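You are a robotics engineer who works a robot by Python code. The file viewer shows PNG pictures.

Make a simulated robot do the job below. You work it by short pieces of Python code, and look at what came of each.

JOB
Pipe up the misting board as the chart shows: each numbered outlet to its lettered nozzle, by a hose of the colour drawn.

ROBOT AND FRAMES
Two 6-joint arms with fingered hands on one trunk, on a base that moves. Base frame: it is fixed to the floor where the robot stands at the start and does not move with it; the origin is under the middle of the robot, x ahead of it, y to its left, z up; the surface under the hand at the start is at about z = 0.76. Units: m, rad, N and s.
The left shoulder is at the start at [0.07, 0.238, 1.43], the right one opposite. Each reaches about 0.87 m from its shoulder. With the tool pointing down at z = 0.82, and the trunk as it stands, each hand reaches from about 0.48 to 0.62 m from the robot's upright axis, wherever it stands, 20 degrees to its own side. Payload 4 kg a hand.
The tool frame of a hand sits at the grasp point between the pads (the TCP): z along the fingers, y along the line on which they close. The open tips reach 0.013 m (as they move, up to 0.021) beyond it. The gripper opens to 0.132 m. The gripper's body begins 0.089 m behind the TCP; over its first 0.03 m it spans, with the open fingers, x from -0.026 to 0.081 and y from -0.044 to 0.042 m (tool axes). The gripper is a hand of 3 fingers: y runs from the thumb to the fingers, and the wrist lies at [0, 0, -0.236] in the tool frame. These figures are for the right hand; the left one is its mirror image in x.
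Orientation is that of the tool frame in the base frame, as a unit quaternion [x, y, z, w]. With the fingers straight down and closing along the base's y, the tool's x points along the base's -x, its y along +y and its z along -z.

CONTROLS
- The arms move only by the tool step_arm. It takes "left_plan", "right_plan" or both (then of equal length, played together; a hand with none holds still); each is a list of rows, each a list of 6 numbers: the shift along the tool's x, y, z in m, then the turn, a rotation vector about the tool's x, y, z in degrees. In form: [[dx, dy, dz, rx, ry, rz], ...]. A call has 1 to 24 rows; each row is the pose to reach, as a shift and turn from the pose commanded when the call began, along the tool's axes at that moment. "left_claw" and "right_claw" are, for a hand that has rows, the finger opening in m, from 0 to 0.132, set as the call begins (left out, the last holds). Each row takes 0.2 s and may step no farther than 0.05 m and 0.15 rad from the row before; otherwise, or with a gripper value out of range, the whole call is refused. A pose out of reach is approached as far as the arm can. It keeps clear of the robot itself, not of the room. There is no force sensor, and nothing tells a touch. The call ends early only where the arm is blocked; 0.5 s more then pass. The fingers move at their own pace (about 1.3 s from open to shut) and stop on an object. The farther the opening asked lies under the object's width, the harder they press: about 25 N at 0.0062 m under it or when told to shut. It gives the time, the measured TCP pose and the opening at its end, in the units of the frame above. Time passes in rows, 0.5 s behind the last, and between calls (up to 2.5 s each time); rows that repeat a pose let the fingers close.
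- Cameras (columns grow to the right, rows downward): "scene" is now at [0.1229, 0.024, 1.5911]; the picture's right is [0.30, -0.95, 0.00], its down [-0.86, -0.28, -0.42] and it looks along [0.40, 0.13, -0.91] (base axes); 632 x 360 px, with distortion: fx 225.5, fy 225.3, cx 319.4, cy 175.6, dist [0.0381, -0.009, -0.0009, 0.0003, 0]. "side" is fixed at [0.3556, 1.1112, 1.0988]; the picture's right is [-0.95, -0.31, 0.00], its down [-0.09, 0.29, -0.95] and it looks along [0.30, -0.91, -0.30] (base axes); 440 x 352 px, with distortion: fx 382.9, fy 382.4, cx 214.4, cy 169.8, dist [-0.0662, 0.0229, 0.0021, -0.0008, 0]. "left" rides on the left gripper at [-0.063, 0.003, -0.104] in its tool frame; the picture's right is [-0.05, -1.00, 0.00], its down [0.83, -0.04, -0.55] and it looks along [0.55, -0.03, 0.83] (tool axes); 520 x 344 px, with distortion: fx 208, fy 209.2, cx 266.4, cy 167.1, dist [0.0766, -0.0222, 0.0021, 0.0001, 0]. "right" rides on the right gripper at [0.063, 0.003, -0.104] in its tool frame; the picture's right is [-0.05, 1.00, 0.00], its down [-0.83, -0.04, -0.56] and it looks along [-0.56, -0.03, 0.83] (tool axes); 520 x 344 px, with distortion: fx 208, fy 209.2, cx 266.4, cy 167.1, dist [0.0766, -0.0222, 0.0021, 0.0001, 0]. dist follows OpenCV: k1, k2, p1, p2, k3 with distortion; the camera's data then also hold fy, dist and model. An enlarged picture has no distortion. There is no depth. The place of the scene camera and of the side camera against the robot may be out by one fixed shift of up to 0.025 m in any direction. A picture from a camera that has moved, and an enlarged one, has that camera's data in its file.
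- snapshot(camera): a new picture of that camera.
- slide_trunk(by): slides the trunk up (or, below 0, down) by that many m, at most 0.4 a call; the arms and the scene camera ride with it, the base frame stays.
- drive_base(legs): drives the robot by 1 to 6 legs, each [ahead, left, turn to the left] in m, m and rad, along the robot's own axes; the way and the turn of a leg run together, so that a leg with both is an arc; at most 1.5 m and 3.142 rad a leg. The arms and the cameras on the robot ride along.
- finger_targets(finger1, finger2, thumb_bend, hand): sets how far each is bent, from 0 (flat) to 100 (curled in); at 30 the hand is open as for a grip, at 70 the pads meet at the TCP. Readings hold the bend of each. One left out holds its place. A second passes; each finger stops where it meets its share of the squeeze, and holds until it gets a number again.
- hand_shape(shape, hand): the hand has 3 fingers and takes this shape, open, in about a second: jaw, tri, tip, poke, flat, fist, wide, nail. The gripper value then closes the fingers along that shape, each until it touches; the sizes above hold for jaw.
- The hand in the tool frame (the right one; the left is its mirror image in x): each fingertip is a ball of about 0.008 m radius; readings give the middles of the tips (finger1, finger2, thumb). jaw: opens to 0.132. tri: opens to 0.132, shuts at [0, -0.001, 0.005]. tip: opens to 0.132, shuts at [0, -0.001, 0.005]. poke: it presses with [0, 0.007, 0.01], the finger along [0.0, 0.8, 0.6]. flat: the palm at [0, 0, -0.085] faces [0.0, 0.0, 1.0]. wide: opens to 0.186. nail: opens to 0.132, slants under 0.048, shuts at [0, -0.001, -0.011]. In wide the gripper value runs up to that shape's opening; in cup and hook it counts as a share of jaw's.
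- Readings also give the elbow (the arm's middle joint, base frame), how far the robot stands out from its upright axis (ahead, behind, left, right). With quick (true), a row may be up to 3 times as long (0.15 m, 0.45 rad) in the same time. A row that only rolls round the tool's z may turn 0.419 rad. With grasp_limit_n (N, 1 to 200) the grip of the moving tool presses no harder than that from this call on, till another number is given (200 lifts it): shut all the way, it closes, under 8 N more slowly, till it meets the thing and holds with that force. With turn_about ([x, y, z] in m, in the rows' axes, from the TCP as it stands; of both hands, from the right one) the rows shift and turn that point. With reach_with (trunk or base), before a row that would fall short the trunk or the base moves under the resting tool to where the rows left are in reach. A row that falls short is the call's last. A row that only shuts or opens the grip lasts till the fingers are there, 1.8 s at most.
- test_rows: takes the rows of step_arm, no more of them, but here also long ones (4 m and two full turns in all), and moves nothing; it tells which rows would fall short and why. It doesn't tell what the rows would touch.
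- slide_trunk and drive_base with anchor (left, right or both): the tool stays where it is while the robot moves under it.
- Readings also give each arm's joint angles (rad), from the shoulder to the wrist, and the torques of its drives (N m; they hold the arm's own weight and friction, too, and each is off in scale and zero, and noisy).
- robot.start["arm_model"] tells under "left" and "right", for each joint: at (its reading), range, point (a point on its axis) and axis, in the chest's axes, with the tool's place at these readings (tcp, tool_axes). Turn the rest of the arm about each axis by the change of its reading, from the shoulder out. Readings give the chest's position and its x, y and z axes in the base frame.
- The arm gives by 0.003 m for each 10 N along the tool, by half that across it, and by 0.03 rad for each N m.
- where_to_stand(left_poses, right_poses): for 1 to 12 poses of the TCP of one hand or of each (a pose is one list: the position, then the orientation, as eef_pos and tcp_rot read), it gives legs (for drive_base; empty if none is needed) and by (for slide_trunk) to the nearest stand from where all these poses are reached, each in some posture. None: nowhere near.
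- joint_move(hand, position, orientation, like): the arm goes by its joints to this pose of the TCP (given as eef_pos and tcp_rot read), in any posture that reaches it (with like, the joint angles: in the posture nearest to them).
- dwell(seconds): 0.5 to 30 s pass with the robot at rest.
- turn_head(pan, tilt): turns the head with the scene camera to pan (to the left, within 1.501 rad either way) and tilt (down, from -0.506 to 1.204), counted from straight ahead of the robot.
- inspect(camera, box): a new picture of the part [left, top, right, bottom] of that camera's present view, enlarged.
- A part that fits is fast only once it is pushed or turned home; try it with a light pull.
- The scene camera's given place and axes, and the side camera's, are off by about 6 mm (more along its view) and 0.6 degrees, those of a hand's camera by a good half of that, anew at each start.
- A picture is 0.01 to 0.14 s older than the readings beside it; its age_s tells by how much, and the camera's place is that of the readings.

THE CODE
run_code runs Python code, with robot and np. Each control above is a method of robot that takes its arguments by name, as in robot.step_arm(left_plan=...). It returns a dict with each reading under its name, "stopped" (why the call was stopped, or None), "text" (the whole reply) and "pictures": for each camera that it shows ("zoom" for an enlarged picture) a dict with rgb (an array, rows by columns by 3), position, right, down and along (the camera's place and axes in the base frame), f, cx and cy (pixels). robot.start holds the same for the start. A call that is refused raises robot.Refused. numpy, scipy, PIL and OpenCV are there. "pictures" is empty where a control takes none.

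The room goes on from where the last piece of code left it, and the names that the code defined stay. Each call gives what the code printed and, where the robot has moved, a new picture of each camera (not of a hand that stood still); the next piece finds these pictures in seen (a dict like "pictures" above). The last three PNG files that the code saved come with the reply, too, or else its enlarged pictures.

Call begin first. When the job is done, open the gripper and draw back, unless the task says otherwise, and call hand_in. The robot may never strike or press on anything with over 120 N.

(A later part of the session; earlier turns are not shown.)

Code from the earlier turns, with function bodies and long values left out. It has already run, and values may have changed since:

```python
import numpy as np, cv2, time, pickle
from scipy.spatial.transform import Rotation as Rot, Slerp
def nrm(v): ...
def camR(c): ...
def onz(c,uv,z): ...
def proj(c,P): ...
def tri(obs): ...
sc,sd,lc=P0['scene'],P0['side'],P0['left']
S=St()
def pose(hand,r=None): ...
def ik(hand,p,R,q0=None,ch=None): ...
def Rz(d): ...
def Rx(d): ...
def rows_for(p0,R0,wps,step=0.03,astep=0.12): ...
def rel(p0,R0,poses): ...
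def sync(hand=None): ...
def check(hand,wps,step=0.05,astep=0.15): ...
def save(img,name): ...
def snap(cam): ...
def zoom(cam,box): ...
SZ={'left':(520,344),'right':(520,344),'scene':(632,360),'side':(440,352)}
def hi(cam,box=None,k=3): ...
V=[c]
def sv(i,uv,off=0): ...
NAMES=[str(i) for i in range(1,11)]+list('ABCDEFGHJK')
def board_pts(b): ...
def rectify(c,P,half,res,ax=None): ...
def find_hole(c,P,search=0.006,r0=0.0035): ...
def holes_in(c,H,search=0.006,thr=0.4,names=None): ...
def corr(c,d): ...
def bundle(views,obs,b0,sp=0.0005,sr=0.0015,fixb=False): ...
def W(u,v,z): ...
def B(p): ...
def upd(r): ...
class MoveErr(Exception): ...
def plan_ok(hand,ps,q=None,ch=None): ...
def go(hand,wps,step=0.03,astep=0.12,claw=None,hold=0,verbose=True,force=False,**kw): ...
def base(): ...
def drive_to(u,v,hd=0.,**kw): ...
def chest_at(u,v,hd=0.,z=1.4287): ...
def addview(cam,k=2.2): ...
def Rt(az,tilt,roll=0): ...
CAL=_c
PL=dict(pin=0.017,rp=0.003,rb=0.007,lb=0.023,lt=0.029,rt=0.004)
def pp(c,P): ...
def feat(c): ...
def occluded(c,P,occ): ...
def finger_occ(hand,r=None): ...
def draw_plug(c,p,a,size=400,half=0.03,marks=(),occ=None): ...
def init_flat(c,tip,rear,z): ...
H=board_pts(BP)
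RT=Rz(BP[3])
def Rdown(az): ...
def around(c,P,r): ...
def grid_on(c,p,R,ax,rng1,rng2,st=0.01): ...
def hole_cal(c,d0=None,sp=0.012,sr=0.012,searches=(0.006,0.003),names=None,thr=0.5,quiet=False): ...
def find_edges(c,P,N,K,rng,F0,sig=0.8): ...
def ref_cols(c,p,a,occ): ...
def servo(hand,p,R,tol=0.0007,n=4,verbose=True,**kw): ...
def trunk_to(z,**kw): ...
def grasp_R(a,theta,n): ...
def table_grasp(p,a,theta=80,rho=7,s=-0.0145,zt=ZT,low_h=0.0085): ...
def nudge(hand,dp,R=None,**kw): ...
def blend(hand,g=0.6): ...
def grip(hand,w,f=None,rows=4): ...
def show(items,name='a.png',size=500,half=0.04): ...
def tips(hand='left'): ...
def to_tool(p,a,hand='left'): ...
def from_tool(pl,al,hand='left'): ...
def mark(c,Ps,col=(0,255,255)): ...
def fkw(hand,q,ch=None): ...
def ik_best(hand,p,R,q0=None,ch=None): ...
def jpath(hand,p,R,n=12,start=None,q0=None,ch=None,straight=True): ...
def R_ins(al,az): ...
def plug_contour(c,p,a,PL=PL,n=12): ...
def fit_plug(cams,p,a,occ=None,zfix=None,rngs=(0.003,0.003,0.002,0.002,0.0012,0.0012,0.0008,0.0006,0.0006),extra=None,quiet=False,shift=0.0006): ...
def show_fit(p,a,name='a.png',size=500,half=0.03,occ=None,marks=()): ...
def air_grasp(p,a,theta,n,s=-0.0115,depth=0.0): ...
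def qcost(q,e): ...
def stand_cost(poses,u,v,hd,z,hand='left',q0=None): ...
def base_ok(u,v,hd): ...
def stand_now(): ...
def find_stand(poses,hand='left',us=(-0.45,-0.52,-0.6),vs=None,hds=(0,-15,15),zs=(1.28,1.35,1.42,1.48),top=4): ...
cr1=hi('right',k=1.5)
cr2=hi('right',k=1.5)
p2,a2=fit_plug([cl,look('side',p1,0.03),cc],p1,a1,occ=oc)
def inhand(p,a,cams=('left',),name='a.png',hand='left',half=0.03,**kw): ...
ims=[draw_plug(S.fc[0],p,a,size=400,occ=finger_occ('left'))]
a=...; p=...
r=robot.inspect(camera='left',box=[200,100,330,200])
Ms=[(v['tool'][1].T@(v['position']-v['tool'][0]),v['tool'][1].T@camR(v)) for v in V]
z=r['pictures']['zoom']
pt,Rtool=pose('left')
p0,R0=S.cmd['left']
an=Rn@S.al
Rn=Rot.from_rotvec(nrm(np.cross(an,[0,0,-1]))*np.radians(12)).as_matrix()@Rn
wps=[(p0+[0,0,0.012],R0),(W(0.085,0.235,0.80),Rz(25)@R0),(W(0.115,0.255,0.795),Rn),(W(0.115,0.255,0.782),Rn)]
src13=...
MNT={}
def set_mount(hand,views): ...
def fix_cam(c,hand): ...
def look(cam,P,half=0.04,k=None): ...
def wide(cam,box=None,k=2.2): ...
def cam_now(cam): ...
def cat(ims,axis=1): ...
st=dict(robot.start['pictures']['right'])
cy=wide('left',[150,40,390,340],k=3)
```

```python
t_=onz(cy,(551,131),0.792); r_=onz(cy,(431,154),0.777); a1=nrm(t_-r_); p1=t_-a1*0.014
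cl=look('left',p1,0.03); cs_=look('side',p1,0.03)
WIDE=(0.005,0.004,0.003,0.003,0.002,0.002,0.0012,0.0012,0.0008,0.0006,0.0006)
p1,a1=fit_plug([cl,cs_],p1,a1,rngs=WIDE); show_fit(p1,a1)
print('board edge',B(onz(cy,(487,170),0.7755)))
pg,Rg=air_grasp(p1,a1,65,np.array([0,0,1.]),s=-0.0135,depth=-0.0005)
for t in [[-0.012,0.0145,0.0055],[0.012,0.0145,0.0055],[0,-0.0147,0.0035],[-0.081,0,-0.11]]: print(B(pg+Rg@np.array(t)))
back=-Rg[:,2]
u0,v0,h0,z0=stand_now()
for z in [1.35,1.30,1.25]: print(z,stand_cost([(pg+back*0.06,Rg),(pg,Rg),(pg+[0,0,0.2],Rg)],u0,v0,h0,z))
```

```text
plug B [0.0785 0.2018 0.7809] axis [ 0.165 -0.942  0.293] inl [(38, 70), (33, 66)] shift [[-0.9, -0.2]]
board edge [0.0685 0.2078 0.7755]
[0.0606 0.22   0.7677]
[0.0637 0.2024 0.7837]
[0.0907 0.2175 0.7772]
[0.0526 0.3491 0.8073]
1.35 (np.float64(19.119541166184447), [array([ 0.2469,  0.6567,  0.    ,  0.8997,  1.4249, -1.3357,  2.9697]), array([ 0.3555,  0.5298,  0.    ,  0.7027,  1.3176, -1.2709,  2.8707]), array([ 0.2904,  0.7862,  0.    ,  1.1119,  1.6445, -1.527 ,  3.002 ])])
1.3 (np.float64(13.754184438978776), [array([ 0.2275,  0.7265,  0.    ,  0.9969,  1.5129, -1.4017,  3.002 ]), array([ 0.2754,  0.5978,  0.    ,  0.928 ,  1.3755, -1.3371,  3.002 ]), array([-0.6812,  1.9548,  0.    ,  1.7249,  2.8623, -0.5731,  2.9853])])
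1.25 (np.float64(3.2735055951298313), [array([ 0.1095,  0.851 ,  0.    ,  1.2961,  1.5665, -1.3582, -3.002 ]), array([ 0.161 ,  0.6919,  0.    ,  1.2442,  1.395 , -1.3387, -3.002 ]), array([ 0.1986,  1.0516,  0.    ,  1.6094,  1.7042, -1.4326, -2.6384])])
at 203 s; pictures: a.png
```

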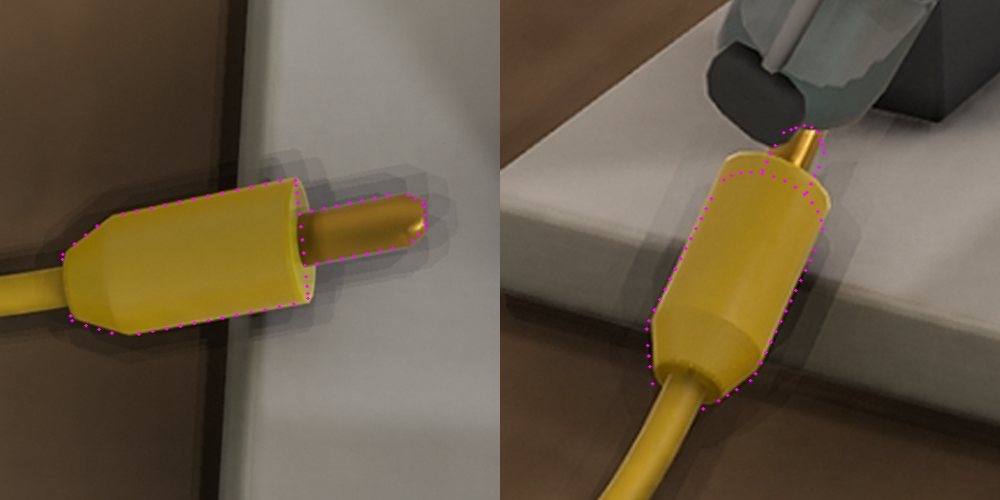

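```python
src14=r'''
WIDE=(0.004,0.003,0.003,0.002,0.002,0.0012,0.0012,0.0008,0.0006,0.0006)
def fit_score(p,a):
    tot=0
    for i,Pl,E,n2,w,K,mpp in S.fitD:
        e=((pp(S.fc[i],p+Pl)-E)*n2).sum(1)/max(0.8,0.00015*mpp); g=w*np.exp(-e*e/2)
        for k in range(5):
            m=K==k
            if m.sum(): tot+=g[m].sum()/(m.sum()+2)
    return tot
def fit_multi(cams,p,a,occ=None,dd=0.004,da=12,quiet=False,**kw):
    a=nrm(a); d=nrm(p-cams[0]['position']); ax=nrm(np.cross(a,d)); best=None
    for k,t in [(0,0),(1,0),(-1,0),(0,1),(0,-1),(1,1),(-1,-1),(1,-1),(-1,1)]:
        a0=Rot.from_rotvec(ax*np.radians(da*t)).apply(a); p0=p-a*0.007+d*dd*k+a0*0.007
        try: p1,a1=fit_plug(cams,p0,a0,occ=occ,quiet=True,rngs=WIDE,**kw)
        except Exception as e: continue
        s=fit_score(p1,a1)-0.15*((S.sh/0.001)**2).sum()
        if best is None or s>best[0]: best=(s,p1,a1)
    if not quiet: print('score',round(best[0],2),end=' ')
    S.score=best[0]
    return fit_plug(cams,best[1],best[2],occ=occ,rngs=(0.0012,0.001,0.0008,0.0006,0.0006),quiet=quiet,**kw)
'''
open('lib14.py','w').write(src14); exec(src14)
t0=time.time(); oc=finger_occ('left')
p1,a1=fit_multi([cl,cs_,look('scene',p1,0.03)],p1,a1,occ=oc); show_fit(p1,a1,occ=oc); print(time.time()-t0)
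pg,Rg=air_grasp(p1,a1,68,np.array([0,0,1.]),s=-0.013,depth=-0.0005)
for t in [[-0.012,0.0145,0.0055],[0.012,0.0145,0.0055],[0,-0.0147,0.0035],[-0.081,0,-0.11]]: print(B(pg+Rg@np.array(t)))
back=-Rg[:,2]
st=find_stand([(pg+back*0.06,Rg),(pg,Rg),(pg+[0,0,0.15],Rg)],us=(-0.5,),vs=(-0.02,0.08,0.18),hds=(-15,-30,-40),zs=(1.35,1.28))
```

```text
score 3.75 plug B [0.0769 0.2031 0.7853] axis [ 0.097 -0.876  0.473] inl [(33, 67), (30, 41), (1, 8)] shift [[-1.2, -0.3], [0.0, -0.0]]
9.105278253555298
[0.0605 0.2196 0.7689]
[0.0622 0.2043 0.7873]
[0.0902 0.2167 0.7794]
[0.0603 0.3533 0.7898]
3.6 3.33 (-0.5, -0.02, -30.0, 1.35) [-0.78  1.45  0.    1.38  2.86 -0.88  2.62]
4.5 3.68 (-0.5, 0.18, -40.0, 1.35) [-0.81  1.46  0.    1.76  2.86 -0.39  2.79]
4.88 4.41 (-0.5, 0.08, -30.0, 1.35) [-0.6   1.3   0.    1.64  2.43 -0.67  3.  ]
6.09 5.79 (-0.5, 0.08, -15.0, 1.28) [ 0.15  0.7   0.    1.63  1.51 -1.39 -2.72]
at 203 s; pictures: a.png
```

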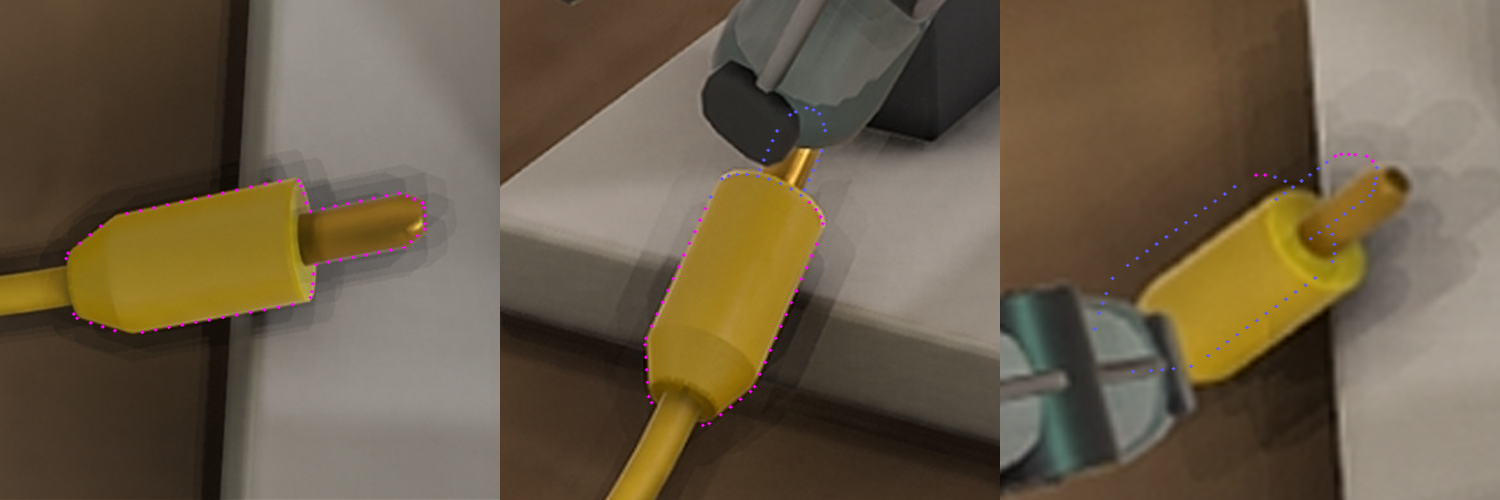

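```python
up=np.array([0,0,1.])
for rho in [-10,0,12,24]:
    n=Rot.from_rotvec(a1*np.radians(-rho)).apply(up)
    pg,Rg=air_grasp(p1,a1,70,n,s=-0.013,depth=0)
    print('rho',rho,[np.round(B(pg+Rg@np.array(t)),4).tolist() for t in [[-0.012,0.0145,0.0055],[0,-0.0147,0.0035]]])
    for (u,v,hd,z) in [(-0.52,-0.02,-15,1.35),(-0.52,-0.02,-15,1.22),(-0.47,0.1,0,1.35),(-0.5,0.15,15,1.35),(-0.5,0.1,15,1.25),(-0.52,0.3,-30,1.25)]:
        ch=chest_at(u,v,hd,z); res=[ik('left',pg,Rg,[0.1,0.3,0,1.4,1.2,-1.2,q7],ch) for q7 in(-2.5,2.5)]; q,e,m=min(res,key=lambda t:t[1])
        print('   ',(u,v,hd,z),np.round(q,2),round(e,4))
```

```text
rho -10 [[0.0617, 0.2191, 0.7674], [0.0897, 0.218, 0.7821]]
    (-0.52, -0.02, -15, 1.35) [ 0.25  0.55  0.    0.77  1.54 -1.17  2.69] 0.0
    (-0.52, -0.02, -15, 1.22) [ 0.05  0.77  0.    1.27  1.71 -1.19  3.  ] 0.0154
    (-0.47, 0.1, 0, 1.35) [ 0.29  0.1   0.    1.    1.   -1.18  2.89] 0.0
    (-0.5, 0.15, 15, 1.35) [ 0.76 -0.23  0.    0.19  0.86 -0.92  2.63] 0.0118
    (-0.5, 0.1, 15, 1.25) [ 0.55 -0.17  0.    0.91  0.72 -1.37  2.97] 0.0
    (-0.52, 0.3, -30, 1.25) [ 0.    0.33  0.    1.62  0.95 -1.   -2.65] 0.0
rho 0 [[0.0604, 0.2201, 0.7696], [0.0902, 0.2169, 0.7799]]
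    (-0.52, -0.02, -15, 1.35) [ 0.58  0.51  0.    0.27  1.35 -1.35  2.56] 0.0
    (-0.52, -0.02, -15, 1.22) [ 0.16  0.74  0.    1.28  1.52 -1.38 -3.  ] 0.0168
    (-0.47, 0.1, 0, 1.35) [ 0.46  0.1   0.    0.75  0.98 -1.31  2.89] 0.0
    (-0.5, 0.15, 15, 1.35) [ 0.8  -0.23  0.    0.19  0.76 -1.02  2.77] 0.0315
    (-0.5, 0.1, 15, 1.25) [ 0.79 -0.16  0.    0.52  0.74 -1.41  2.94] 0.0
    (-0.52, 0.3, -30, 1.25) [ 0.11  0.36  0.    1.49  1.09 -1.16 -2.68] 0.0
rho 12 [[0.0596, 0.2215, 0.7723], [0.0902, 0.2154, 0.7771]]
    (-0.52, -0.02, -15, 1.35) [ 0.68  0.5   0.    0.19  1.19 -1.42  2.65] 0.0237
    (-0.52, -0.02, -15, 1.22) [ 0.53  0.62  0.    0.73  1.35 -1.73  3.  ] 0.0086
    (-0.47, 0.1, 0, 1.35) [ 0.78  0.09  0.    0.19  0.93 -1.33  2.77] 0.0089
    (-0.5, 0.15, 15, 1.35) [ 0.83 -0.24  0.    0.19  0.69 -1.12  2.89] 0.0578
    (-0.5, 0.1, 15, 1.25) [ 0.98 -0.16  0.    0.19  0.73 -1.4   2.93] 0.0226
    (-0.52, 0.3, -30, 1.25) [ 0.26  0.37  0.    1.27  1.2  -1.35 -2.74] 0.0
rho 24 [[0.0593, 0.223, 0.7752], [0.0896, 0.2139, 0.7745]]
    (-0.52, -0.02, -15, 1.35) [ 0.72  0.49  0.    0.19  1.08 -1.51  2.75] 0.05
    (-0.52, -0.02, -15, 1.22) [ 0.89  0.55  0.    0.19  1.04 -1.81  2.84] 0.0052
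    (-0.47, 0.1, 0, 1.35) [ 0.81  0.08  0.    0.19  0.85 -1.42  2.88] 0.0368
    (-0.5, 0.15, 15, 1.35) [ 0.85 -0.24  0.    0.19  0.65 -1.22  2.98] 0.0858
    (-0.5, 0.1, 15, 1.25) [ 1.   -0.17  0.    0.17  0.7  -1.48  3.  ] 0.0523
    (-0.52, 0.3, -30, 1.25) [ 0.45  0.35  0.    0.96  1.25 -1.54 -2.82] 0.0
at 203 s; pictures: none, as the robot has not moved
```

```python
pg,Rg=air_grasp(p1,a1,70,up,s=-0.013,depth=0); back=-Rg[:,2]
trunk_to(1.325)
pre=pg+back*0.03+[0,0,0.025]
q,e,m=ik('left',pre,Rg,[0.4,0.5,0,0.7,1.3,-1.3,2.7]); print(q,e)
w0=(W(0.04,0.24,0.88),S.cmd['left'][1])
wps=[w0]+jpath('left',pre+[0,0,0.01],Rg,start=w0)+[(pg+back*0.022+[0,0,0.005],Rg)]
print(plan_ok('left',rows_for(*S.cmd['left'],wps+[(pg,Rg)])))
for p_,R_ in wps[::3]: print(B(p_),B(p_+R_@[-0.081,0,-0.11]))
go('left',wps,claw=0.023,hold=2)
cl=look('left',p1,0.035); oc=finger_occ('left')
p2,a2=fit_multi([cl,cs_],p1,a1,occ=None,dd=0.002,da=6); show_fit(p2,a2,half=0.04)
```

```text
chest z 1.3254
[ 0.3203  0.644   0.      0.8439  1.4844 -1.4308  2.9025] 2.9434065552717143e-09
(2.984489419899606e-08, 0.06311067491816758, np.float64(0.10608334750470005), array([ 0.4337,  0.5465,  0.    ,  0.5973,  1.3966, -1.38  ,  2.7536]))
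[0.04 0.24 0.88] [0.0547 0.2397 1.0158]
[0.0482 0.24   0.8693] [0.0889 0.2847 0.9918]
[0.0564 0.24   0.8586] [0.1001 0.3299 0.9517]
[0.0646 0.2401 0.8479] [0.0875 0.3634 0.9019]
[0.0728 0.2401 0.8372] [0.0578 0.3753 0.8501]
left B [0.0732 0.2348 0.8011] err mm [-0.3  0.7 -0.7] deg [-0.34  0.29 -0.  ] w 0.0236 q [ 0.38  0.6   0.    0.71  1.45 -1.42  2.81]
score 4.26 plug B [0.0769 0.2004 0.7837] axis [ 0.095 -0.867  0.49 ] inl [(47, 66), (38, 66)] shift [[0.1, 0.1]]
at 211 s; pictures: scene, right, left, side, a.png
```

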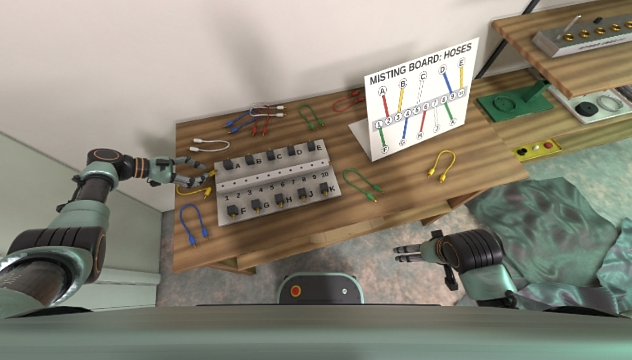

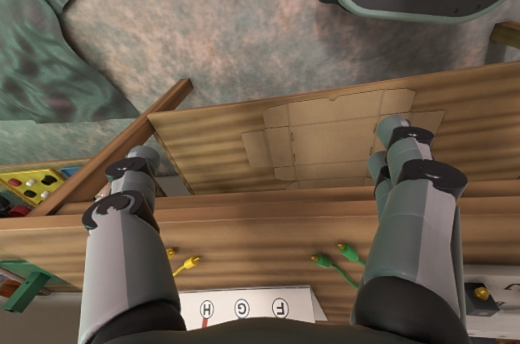

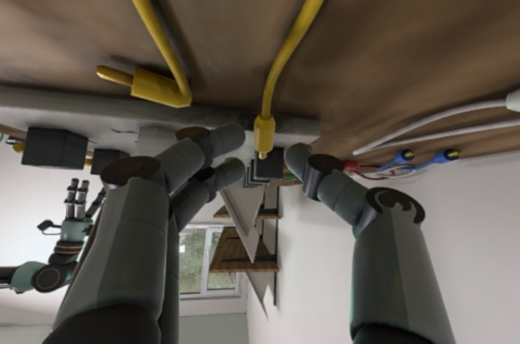

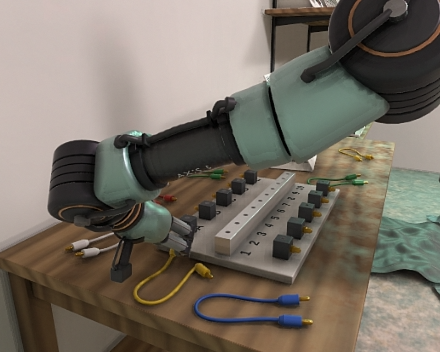

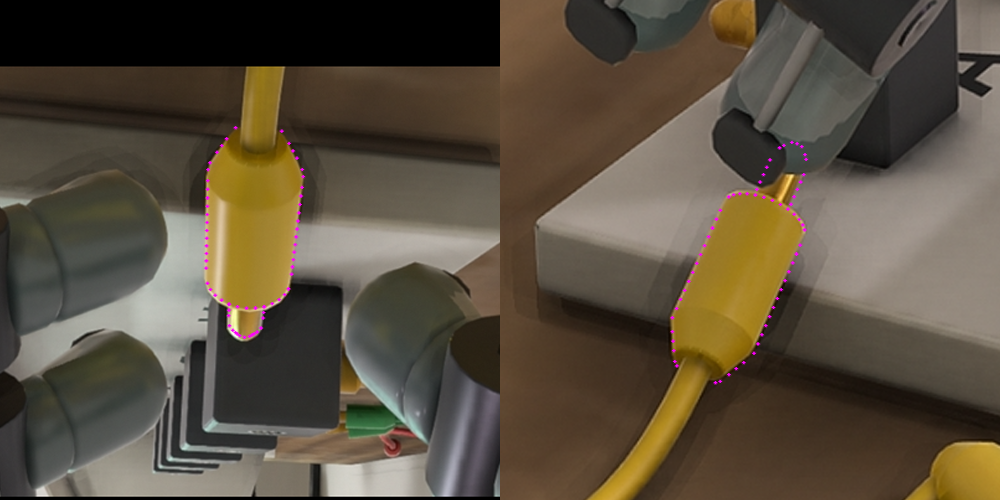

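```python
blend('left',0.5)
go('left',(pg,Rg),step=0.005,hold=3); print(B(tips()))
def axis_info(p,a):
    pl,al=to_tool(p,a); print('z at x=0',round((pl[2]-al[2]*pl[0]/al[0])*1000,1),np.round(pl*1000,1))
axis_info(p1,a1)
i0=look('left',p1-a1*0.01,0.03)
grip('left',0,f=8,rows=8)
p,a=inhand(p1,a1)
show([(i0,p1-a1*0.01),(look('left',p1,0.03),p1-a1*0.01),(look('side',p1,0.03),p1-a1*0.01)],'b.png',half=0.03)
```

```text
left B [0.0763 0.2186 0.7817] err mm [ 1.   0.8 -0.5] deg [-0.14  0.13 -0.01] w 0.0237 q [ 0.41  0.56  0.    0.64  1.41 -1.38  2.78]
[[0.0572 0.2202 0.7692]
 [0.0586 0.2045 0.7878]
 [0.0975 0.2177 0.7788]]
z at x=0 4.4 [13.   1.1  9.1]
grip 0.0095 [67.0, 67.0, 67.0] [[-12.3, 13.3, 5.8], [12.5, 11.8, 5.6], [-0.8, -12.8, 3.3]]
plug B [0.0798 0.1985 0.7846] axis [ 0.216 -0.84   0.498] inl [(33, 39)] shift []
tool p [15.8 -1.3 13.2] a [ 0.9424 -0.1214  0.3117] theta 71.8 z at x=0: 7.9
tips s [-30.6  -7.1 -17.4] r [11.2 13.8 14.3]
at 215 s; pictures: scene, left, side, a.png, b.png
```

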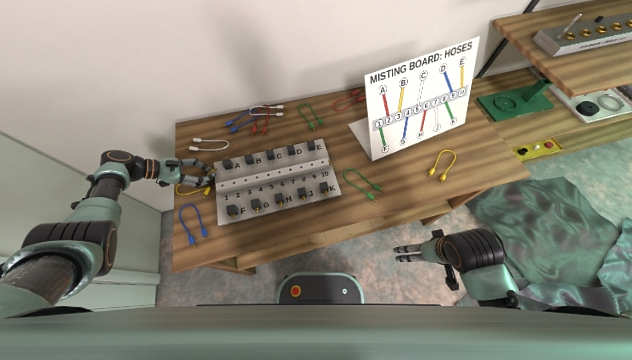

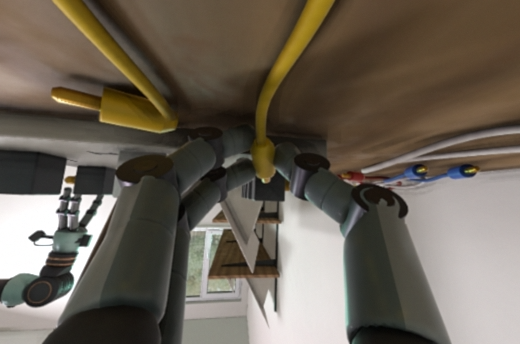

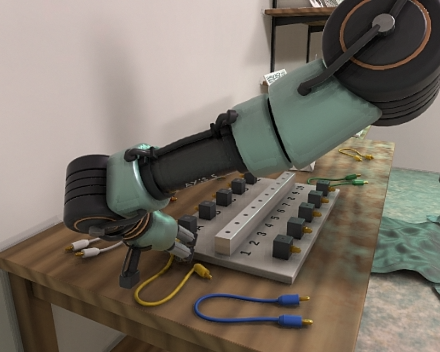

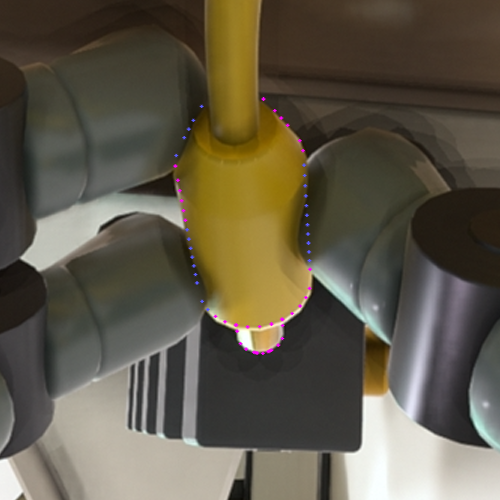

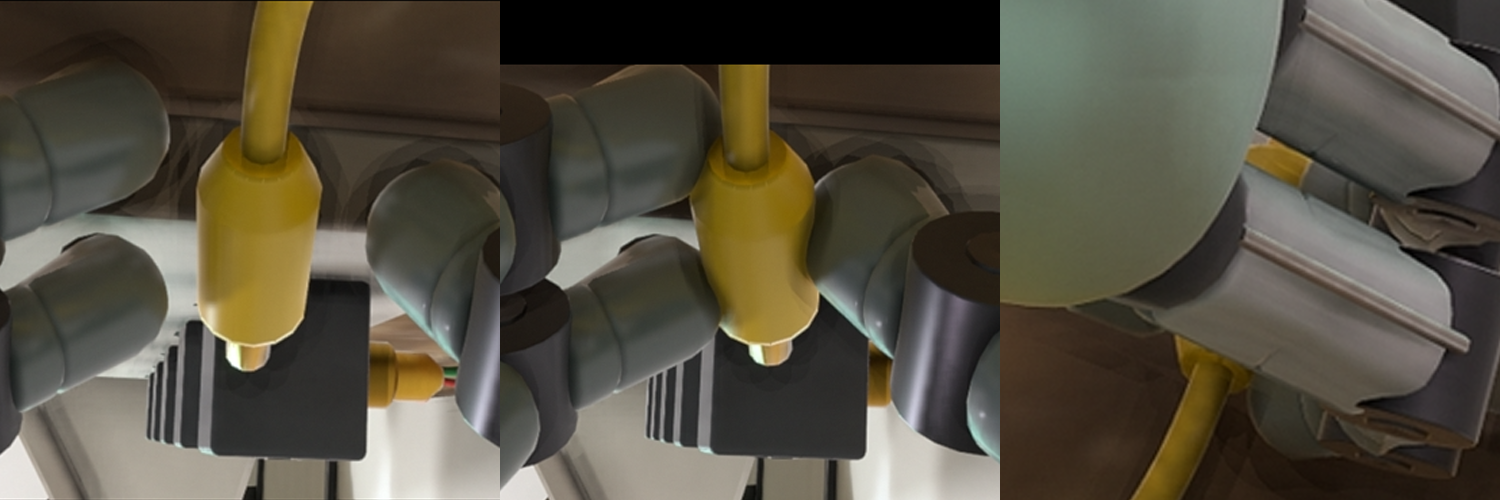

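```python
PL.update(rb=0.00692,rp=0.00296,rt=0.00405)
Ri=R_ins(S.al,-85)
p0,R0=S.cmd['left']; w0=(p0+np.array([0,0,0.02]),R0)
go('left',w0,step=0.005)
path=jpath('left',W(0.02,0.12,0.97),Ri,n=12)
path=[(p_+np.array([0,0,0.05*np.sin(np.pi*(k+1)/12)]),R_) for k,(p_,R_) in enumerate(path)]
print(plan_ok('left',rows_for(*S.cmd['left'],path)))
ims=[]
for k in range(0,12,3):
    r=go('left',path[k:k+3],step=0.015,astep=0.08)
    ims.append(np.vstack([zoom('side',[60,40,360,280])['rgb'],cv2.resize(look('left',pose('left')[0],0.035)['rgb'],(440,293))]))
    if r['left_width']<0.005: print('lost'); break
save(cat(ims),'a.png')
```

```text
left B [0.0747 0.2189 0.801 ] err mm [-0.6  1.  -1.2] deg [-0.13  0.07 -0.16] w 0.0094 q [ 0.34  0.58  0.    0.79  1.44 -1.4   2.87]
(3.808473439613056e-08, 0.19162624216139568, np.float64(0.0952180332375952), array([-0.0114,  0.7352,  0.    ,  1.498 ,  1.9961, -1.2649, -0.096 ]))
left B [0.0613 0.1929 0.8784] err mm [-0.1 -0.5 -1.1] deg [-0.11  0.08  0.15] w 0.0093 q [ 0.11  0.71  0.    1.25  1.65 -1.31  2.31]
left B [0.0485 0.1696 0.9353] err mm [ 0.9  0.6 -0.8] deg [-0.29 -0.09 -0.02] w 0.0083 q [ 0.01  0.8   0.    1.46  1.83 -1.23  1.57]
left B [0.034  0.1446 0.963 ] err mm [ 0.2  0.1 -0.4] deg [-0.31 -0.09 -0.03] w 0.0095 q [-0.04  0.81  0.    1.53  1.95 -1.2   0.74]
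left B [0.0205 0.1222 0.9699] err mm [ 0.5  2.2 -0.1] deg [-0.    0.14  0.29] w 0.0095 q [-0.02  0.74  0.    1.51  2.   -1.26 -0.09]
at 232 s; pictures: scene, left, side, a.png
```

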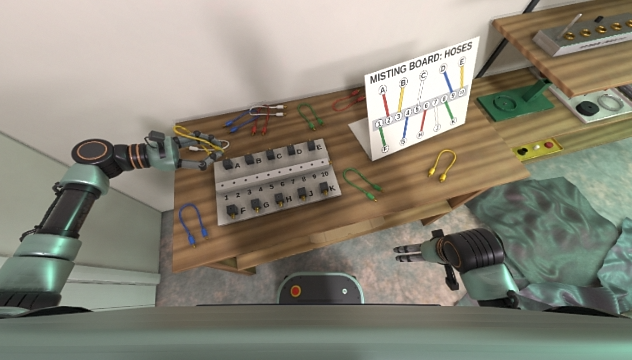

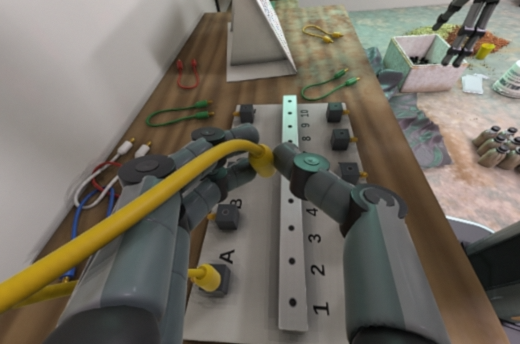

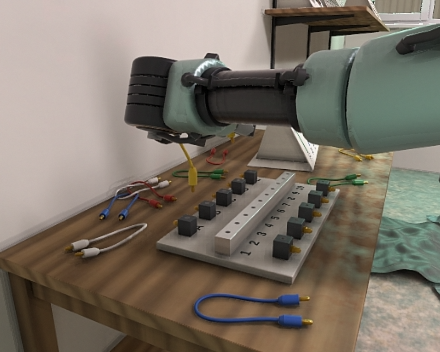

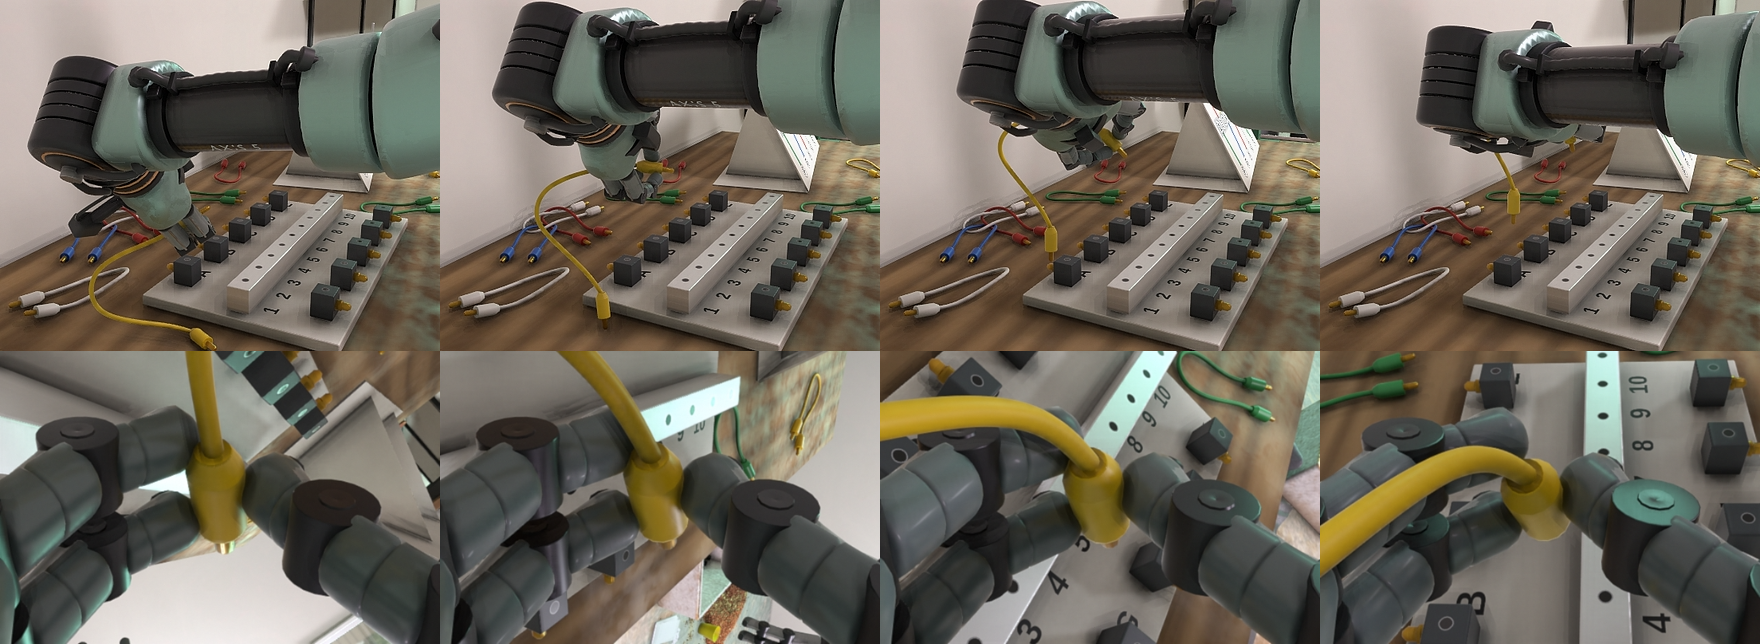

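```python
src15=r'''
def scene_cal(quiet=False):
    c0=corr(snap('scene'),CAL['scene']); u=pp(c0,np.array(list(H.values()))) if 'dist' not in c0 else proj(c0,np.array(list(H.values())))
    box=[u[:,0].min()-8,u[:,1].min()-8,u[:,0].max()+8,u[:,1].max()+8]
    c=hi('scene',box=box,k=min(6,632/(box[2]-box[0]),360/(box[3]-box[1])))
    CAL['scene']=hole_cal(c,d0=CAL['scene'],sp=0.003,sr=0.004,searches=(0.010,0.003),thr=0.55,quiet=quiet,names=[n for n in NAMES if n not in FILLED])
    return corr(c,CAL['scene'])
'''
FILLED=set()
open('lib15.py','w').write(src15); exec(src15)
scene_cal()
P=pose('left')[0]
cc=look('scene',P+[0,0.03,-0.02],0.10); cs_=look('side',P+[0,0.03,-0.04],0.10); cl=look('left',P,0.03)
save(cat([cc['rgb'],cs_['rgb'],cl['rgb']]),'a.png'); print(S.r['left_fingertips'])
```

```text
holes ['1', '2', '3', '4', '5', '6', '7', '8', '9', '10', 'A', 'B', 'C', 'D', 'E', 'F', 'G', 'H', 'J', 'K'] rms 0.03 d [ 3.3 -7.   8.1] [ 0.22 -0.19  0.19]
[[-0.0125, 0.0115, 0.0039], [0.0122, 0.0108, 0.0049], [-0.0008, -0.0128, 0.0033]]
at 236 s; pictures: a.png
```

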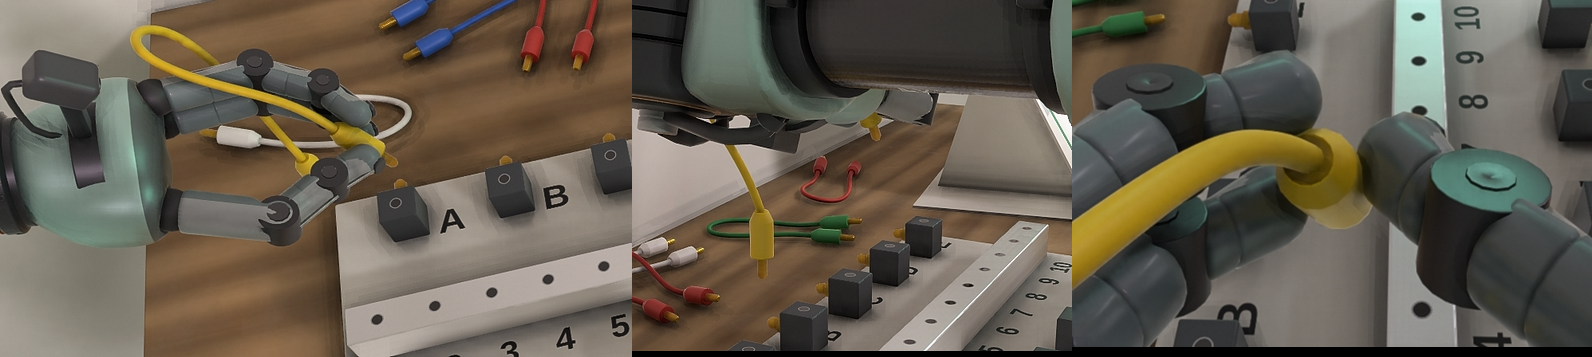

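```python
o1=cc['rgb'].shape[1]; o2=o1+cs_['rgb'].shape[1]
tip,e=tri([(cc,(395,165)),(cs_,(877-o1,139))]); print(B(tip),e)
rear,e=tri([(cc,(335,132)),(cl,(1325-o2,155))]); print(B(rear),e,np.linalg.norm(tip-rear))
a=nrm(tip-rear); p=tip-a*0.014
oc=finger_occ('left')
cs3=[cl,look('scene',p,0.03),look('side',p,0.03)]
p,a=fit_multi(cs3,p,a,occ=oc,dd=0.002,da=6,shift=0.001); show_fit(p,a,occ=oc)
S.pl,S.al=to_tool(p,a); print(S.pl*1000,S.al,np.degrees(np.arccos(S.al[2])))
T=tips()-p; s=T@a; print('tips s',np.round(s*1000,1),'r',np.round(np.linalg.norm(T-s[:,None]*a,axis=1)*1000,1))
q2,e=tri([(cc,(308,163)),(cs_,(762-o1,215))]); print('plug2 top',B(q2),e)
```

```text
[0.0188 0.1081 0.9419] [0.0004, 0.0004]
[0.0204 0.1262 0.9791] [0.0, 0.0] 0.04138836719356731
score 3.71 plug B [0.0201 0.1147 0.9539] axis [-0.127 -0.428 -0.895] inl [(15, 30), (32, 49), (14, 55)] shift [[-0.4, 0.0], [0.6, 1.2]]
[12.6019 -2.6702 12.0643] [ 0.6944 -0.2542  0.6732] 47.68370500831387
tips s [-26.5  -8.5 -12.6] r [13.9 12.7 14.1]
plug2 top [0.0634 0.1714 0.9043] [0.0012, 0.0012]
at 236 s; pictures: a.png
```

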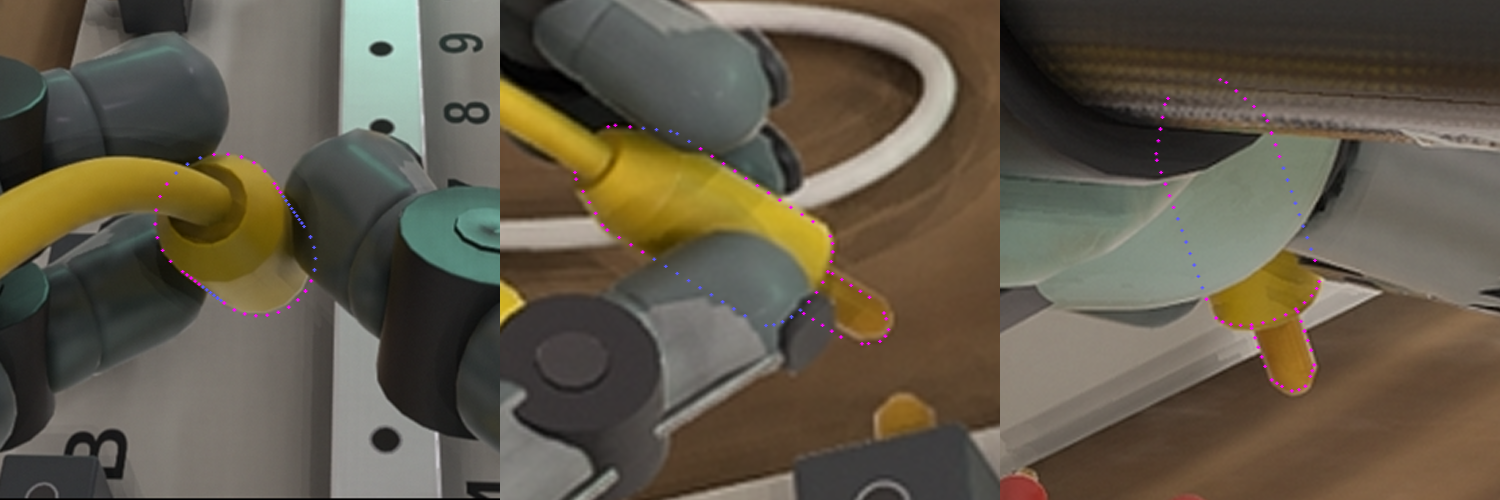

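```python
def ins_pose(name,h,az=-85,pl=None,al=None):
    """tool pose with the pin tip h above the hole"""
    pl=S.pl if pl is None else pl; al=S.al if al is None else al
    R=R_ins(al,az); tip=pl+al*PL['pin']
    return H[name]+np.array([0,0,h])-R@tip,R
def goto_stand(st):
    u,v,hd,z=st; u0,v0,h0,z0=stand_now()
    if z>z0+0.005: trunk_to(z)
    if abs(hd-h0)>1.2 and u0>-0.48: drive_to(-0.5,v0,h0)
    if abs(hd-h0)>1.2 or abs(u-u0)>0.008 or abs(v-v0)>0.008: drive_to(u,v,hd)
    if z<z0-0.005: trunk_to(z)
Ri=R_ins(S.al,-80); print(Ri[:,2]@RT,Ri[:,1]@RT)
go('left',(W(0.02,0.10,0.99),Ri),step=0.015,astep=0.06,hold=2)
st=find_stand([ins_pose('10',0.12,-80),ins_pose('10',-0.014,-80),ins_pose('E',0.08,-80)],us=(-0.47,-0.52),vs=(-0.15,-0.22,-0.29),hds=(0,),zs=(1.325,1.38))
z=zoom('side',[60,40,360,280])
```

```text
[ 0.1284 -0.7282 -0.6732] [ 0.965  -0.0649  0.2542]
left B [0.0215 0.1013 0.9889] err mm [ 1.5  1.3 -1.1] deg [-0.24 -0.12 -0.04] w 0.0093 q [ 0.03  0.77  0.    1.87  1.46 -1.29  0.28]
0.77 0.0 (-0.52, -0.29, 0.0, 1.325) [ 0.53  0.16  0.    1.16  0.96 -1.57 -0.19]
0.81 0.0 (-0.52, -0.29, 0.0, 1.38) [ 0.54  0.14  0.    0.96  0.96 -1.46 -0.33]
0.87 0.0 (-0.47, -0.29, 0.0, 1.325) [ 0.35  0.19  0.    1.42  1.   -1.6  -0.1 ]
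0.91 0.0 (-0.47, -0.29, 0.0, 1.38) [ 0.35  0.17  0.    1.26  0.98 -1.51 -0.24]
at 239 s; pictures: scene, left, side, 365_zoom.png
```

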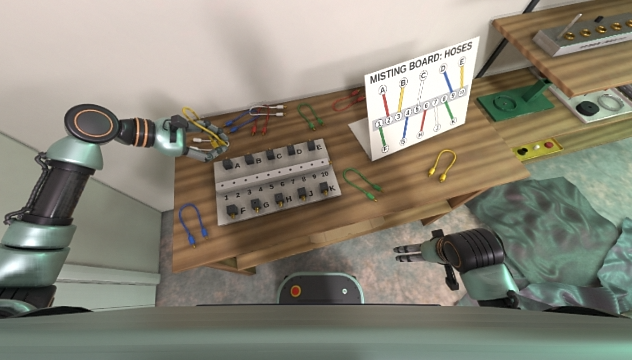

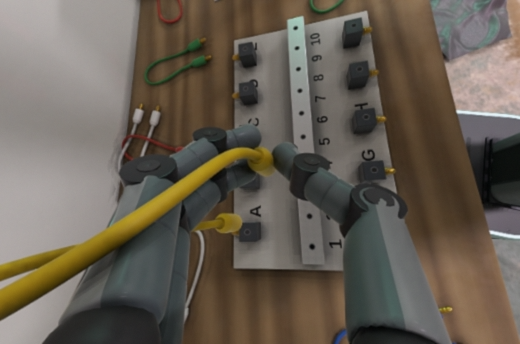

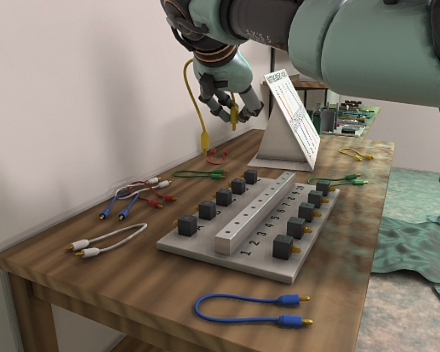

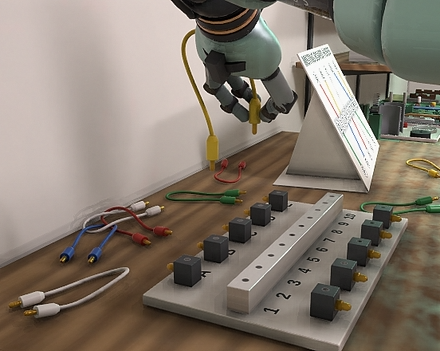

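```python
goto_stand((-0.47,-0.27,0,1.36))
print(B(pose('left')[0]),B(pose('right')[0]))
go('left',(W(0.03,-0.15,0.94),Ri),step=0.015,astep=0.06,hold=5)
scene_cal()
P=pose('left')[0]
cc=look('scene',P+[0,0.03,-0.05],0.10); cs_=look('side',P+[0,0.03,-0.05],0.10); cl=look('left',P,0.06)
save(cat([cc['rgb'],cs_['rgb'],cl['rgb']]),'a.png')
```

```text
chest z 1.3568
base B [-0.466  -0.2626] hd 0.43
[ 0.0215 -0.0062  1.0262] [-0.2179 -0.562   0.8518]
left B [ 0.0306 -0.1524  0.9394] err mm [ 0.6 -2.4 -0.6] deg [ 0.12 -0.1   0.01] w 0.0093 q [ 0.17  0.15  0.    1.65  0.96 -1.61 -0.05]
holes ['2', '3', '4', '5', '6', '7', '8', '9', '10', 'B', 'D', 'E', 'G', 'H', 'J', 'K'] rms 0.03 d [ 5.5 -6.6  7. ] [ 0.17 -0.13  0.17]
at 247 s; pictures: scene, right, left, side, a.png
```

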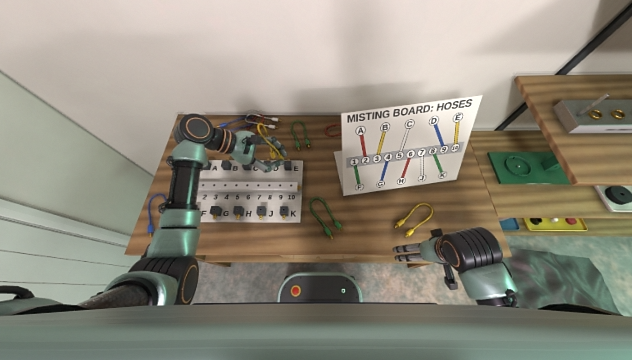

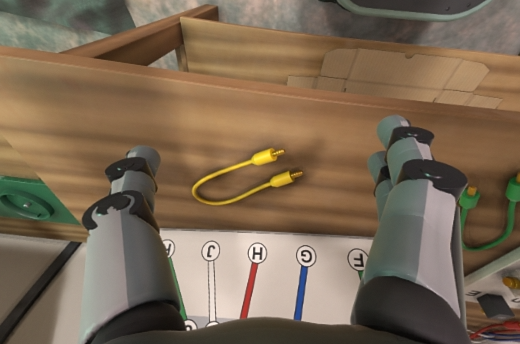

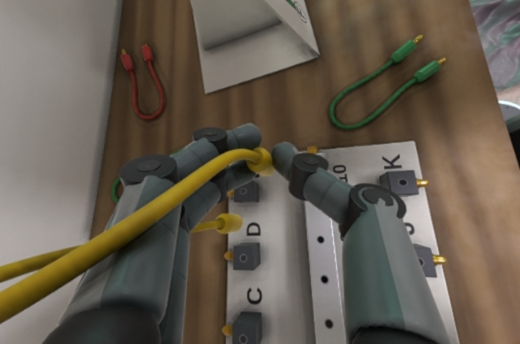

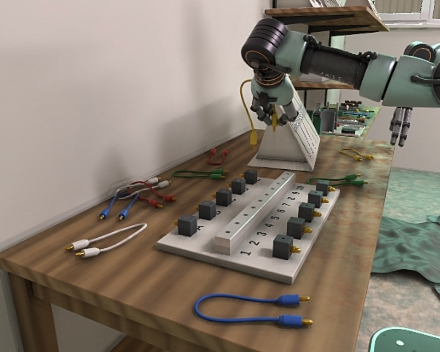

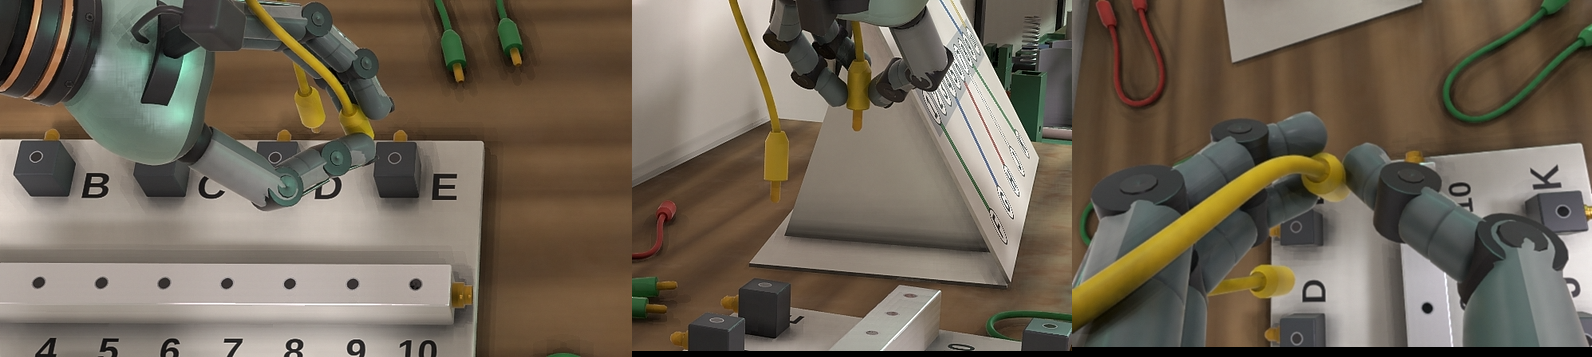

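```python
o1=cc['rgb'].shape[1]; o2=o1+cs_['rgb'].shape[1]
tip,e=tri([(cc,(316,131)),(cs_,(776-o1,200))]); print(B(tip),e)
dn=np.array([0,0,-1.]); p=tip-dn*0.014
oc=finger_occ('left')
p,a=fit_plug([look('side',p,0.03),look('scene',p,0.03),look('left',p,0.03)],p,dn,occ=oc,rngs=WIDE,shift=0.0003)
tip=p+a*0.014
d=H['E']+[0,0,0.008]-tip; print(d@RT)
nudge('left',[d[0],d[1],0],step=0.01); nudge('left',[0,0,d[2]],step=0.01,hold=10)
p=p+d; oc=finger_occ('left')
p,a=fit_plug([look('side',p,0.03),look('scene',p,0.03),look('left',p,0.03)],p,a,occ=oc,rngs=WIDE,shift=0.0003)
print('tip-hole',np.round((p+a*0.014-H['E'])@RT*1000,2)); show_fit(p,a,occ=oc,marks=[H['E']],half=0.035)
```

```text
[ 0.0682 -0.1162  0.8709] [0.0002, 0.0002]
plug B [ 0.0694 -0.1164  0.8844] axis [ 0.044  0.027 -0.999] inl [(30, 72), (37, 60), (39, 52)] shift [[0.2, 0.2], [0.2, 0.1]]
[ 0.018  -0.036  -0.0563]
left B [ 0.0495 -0.1886  0.9393] err mm [ 1.5 -2.6 -0.7] deg [ 0.19 -0.18  0.05] w 0.0087 q [ 0.23  0.03  0.    1.59  0.85 -1.61 -0.06]
left B [ 0.0489 -0.187   0.8833] err mm [ 0.9 -1.  -0.4] deg [ 0.12 -0.1   0.01] w 0.0081 q [ 0.22  0.03  0.    1.42  0.85 -1.49 -0.2 ]
plug B [ 0.0896 -0.1517  0.8306] axis [-0.015 -0.01  -1.   ] inl [(41, 70), (46, 64), (37, 58)] shift [[-0.3, 0.0], [-0.0, -0.3]]
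tip-hole [ 1.37  0.21 10.49]
at 252 s; pictures: scene, left, side, a.png
```

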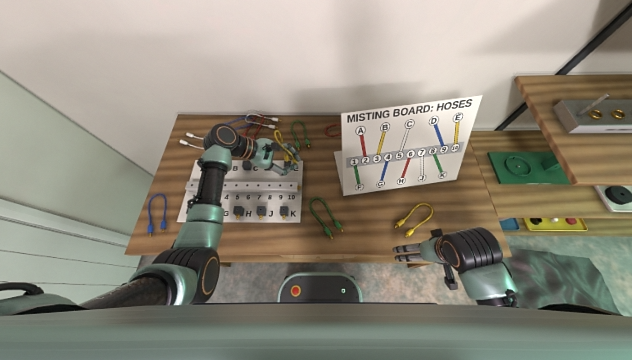

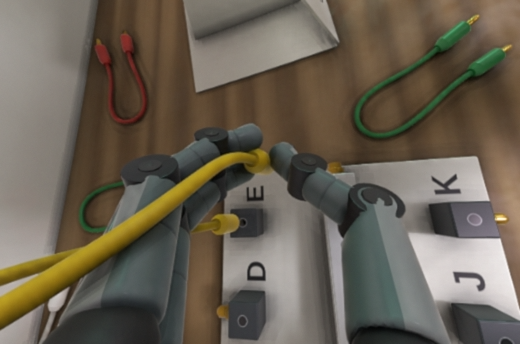

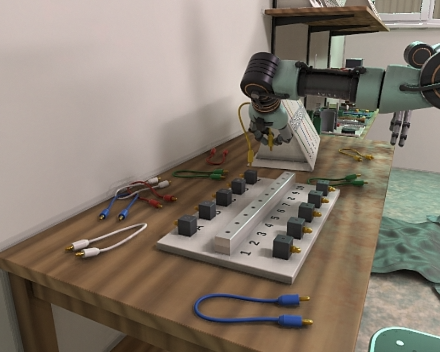

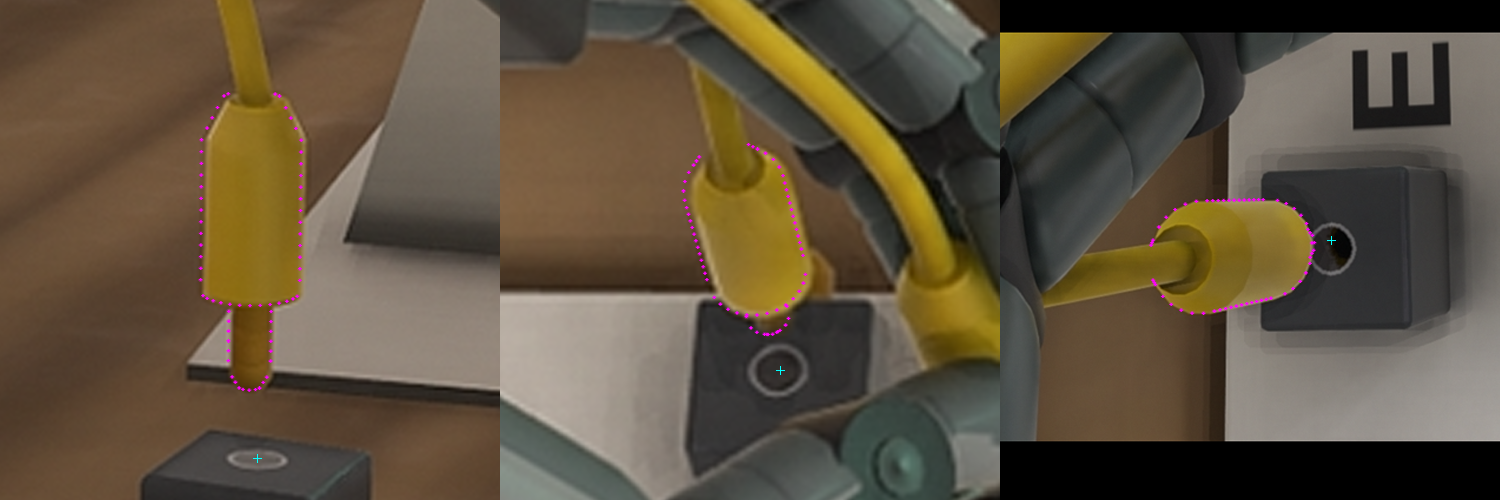

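```python
src16=r'''
def on_hole(c,name,search=0.003,thr=0.5):
    """shift the camera so that the holes seen in it (the named one first) sit where the board model has them"""
    o=holes_in(c,H,search,thr=thr,names=[n for n in NAMES if n not in FILLED or n==name])
    if not o: return c,0
    w={n:v[1]**2/(0.03+np.linalg.norm(H[n]-H[name]))**2 for n,v in o.items()}
    d=sum(w[n]*(H[n]-o[n][2]) for n in o)/sum(w.values())
    c=dict(c); c['position']=c['position']+d; return c,len(o)
def measure(name,p,a,cams=('side','scene','left'),fn='a.png',multi=False,rngs=WIDE,half=0.035,**kw):
    oc=finger_occ('left'); cs=[];ns=[]
    for k in cams:
        c,n=on_hole(look(k,(p+H[name])/2,0.035),name); cs.append(c); ns.append(n)
    if multi: p,a=fit_multi(cs,p,a,occ=oc,dd=0.002,da=6,shift=0.0003,**kw)
    else: p,a=fit_plug(cs,p,a,occ=oc,rngs=rngs,shift=0.0003,**kw)
    e=p+a*PL['pin']-H[name]
    print('tip-hole mm',np.round(e@RT*1000,2),'tilt',round(np.degrees(np.arccos(min(1,-a[2]))),1),'holes',ns)
    if fn: show_fit(p,a,fn,occ=oc,marks=[H[name]],half=half)
    return p,a,e
'''
open('lib16.py','w').write(src16); exec(src16)
p,a,e=measure('E',p,a)
d=np.array([0,0,0.003])-e; nudge('left',d,step=0.004,hold=10)
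p,a,e=measure('E',p+d,a)
```

```text
plug B [ 0.0892 -0.1526  0.8307] axis [ 0.022  0.008 -1.   ] inl [(43, 70), (37, 60), (39, 60)] shift [[0.1, -0.0], [0.2, 0.1]]
tip-hole mm [ 1.53 -0.51 10.56] tilt 1.3 holes [3, 7, 1]
left B [ 0.0487 -0.1882  0.874 ] err mm [ 2.3 -2.7 -2.1] deg [ 0.12 -0.1   0.01] w 0.0081 q [ 0.22  0.03  0.    1.4   0.85 -1.48 -0.22]
plug B [ 0.0888 -0.1525  0.8228] axis [ 0.022 -0.012 -1.   ] inl [(45, 70), (41, 60), (41, 60)] shift [[-0.1, -0.1], [0.0, -0.1]]
tip-hole mm [ 1.07 -0.61  2.72] tilt 1.4 holes [4, 7, 0]
at 255 s; pictures: scene, left, side, a.png
```

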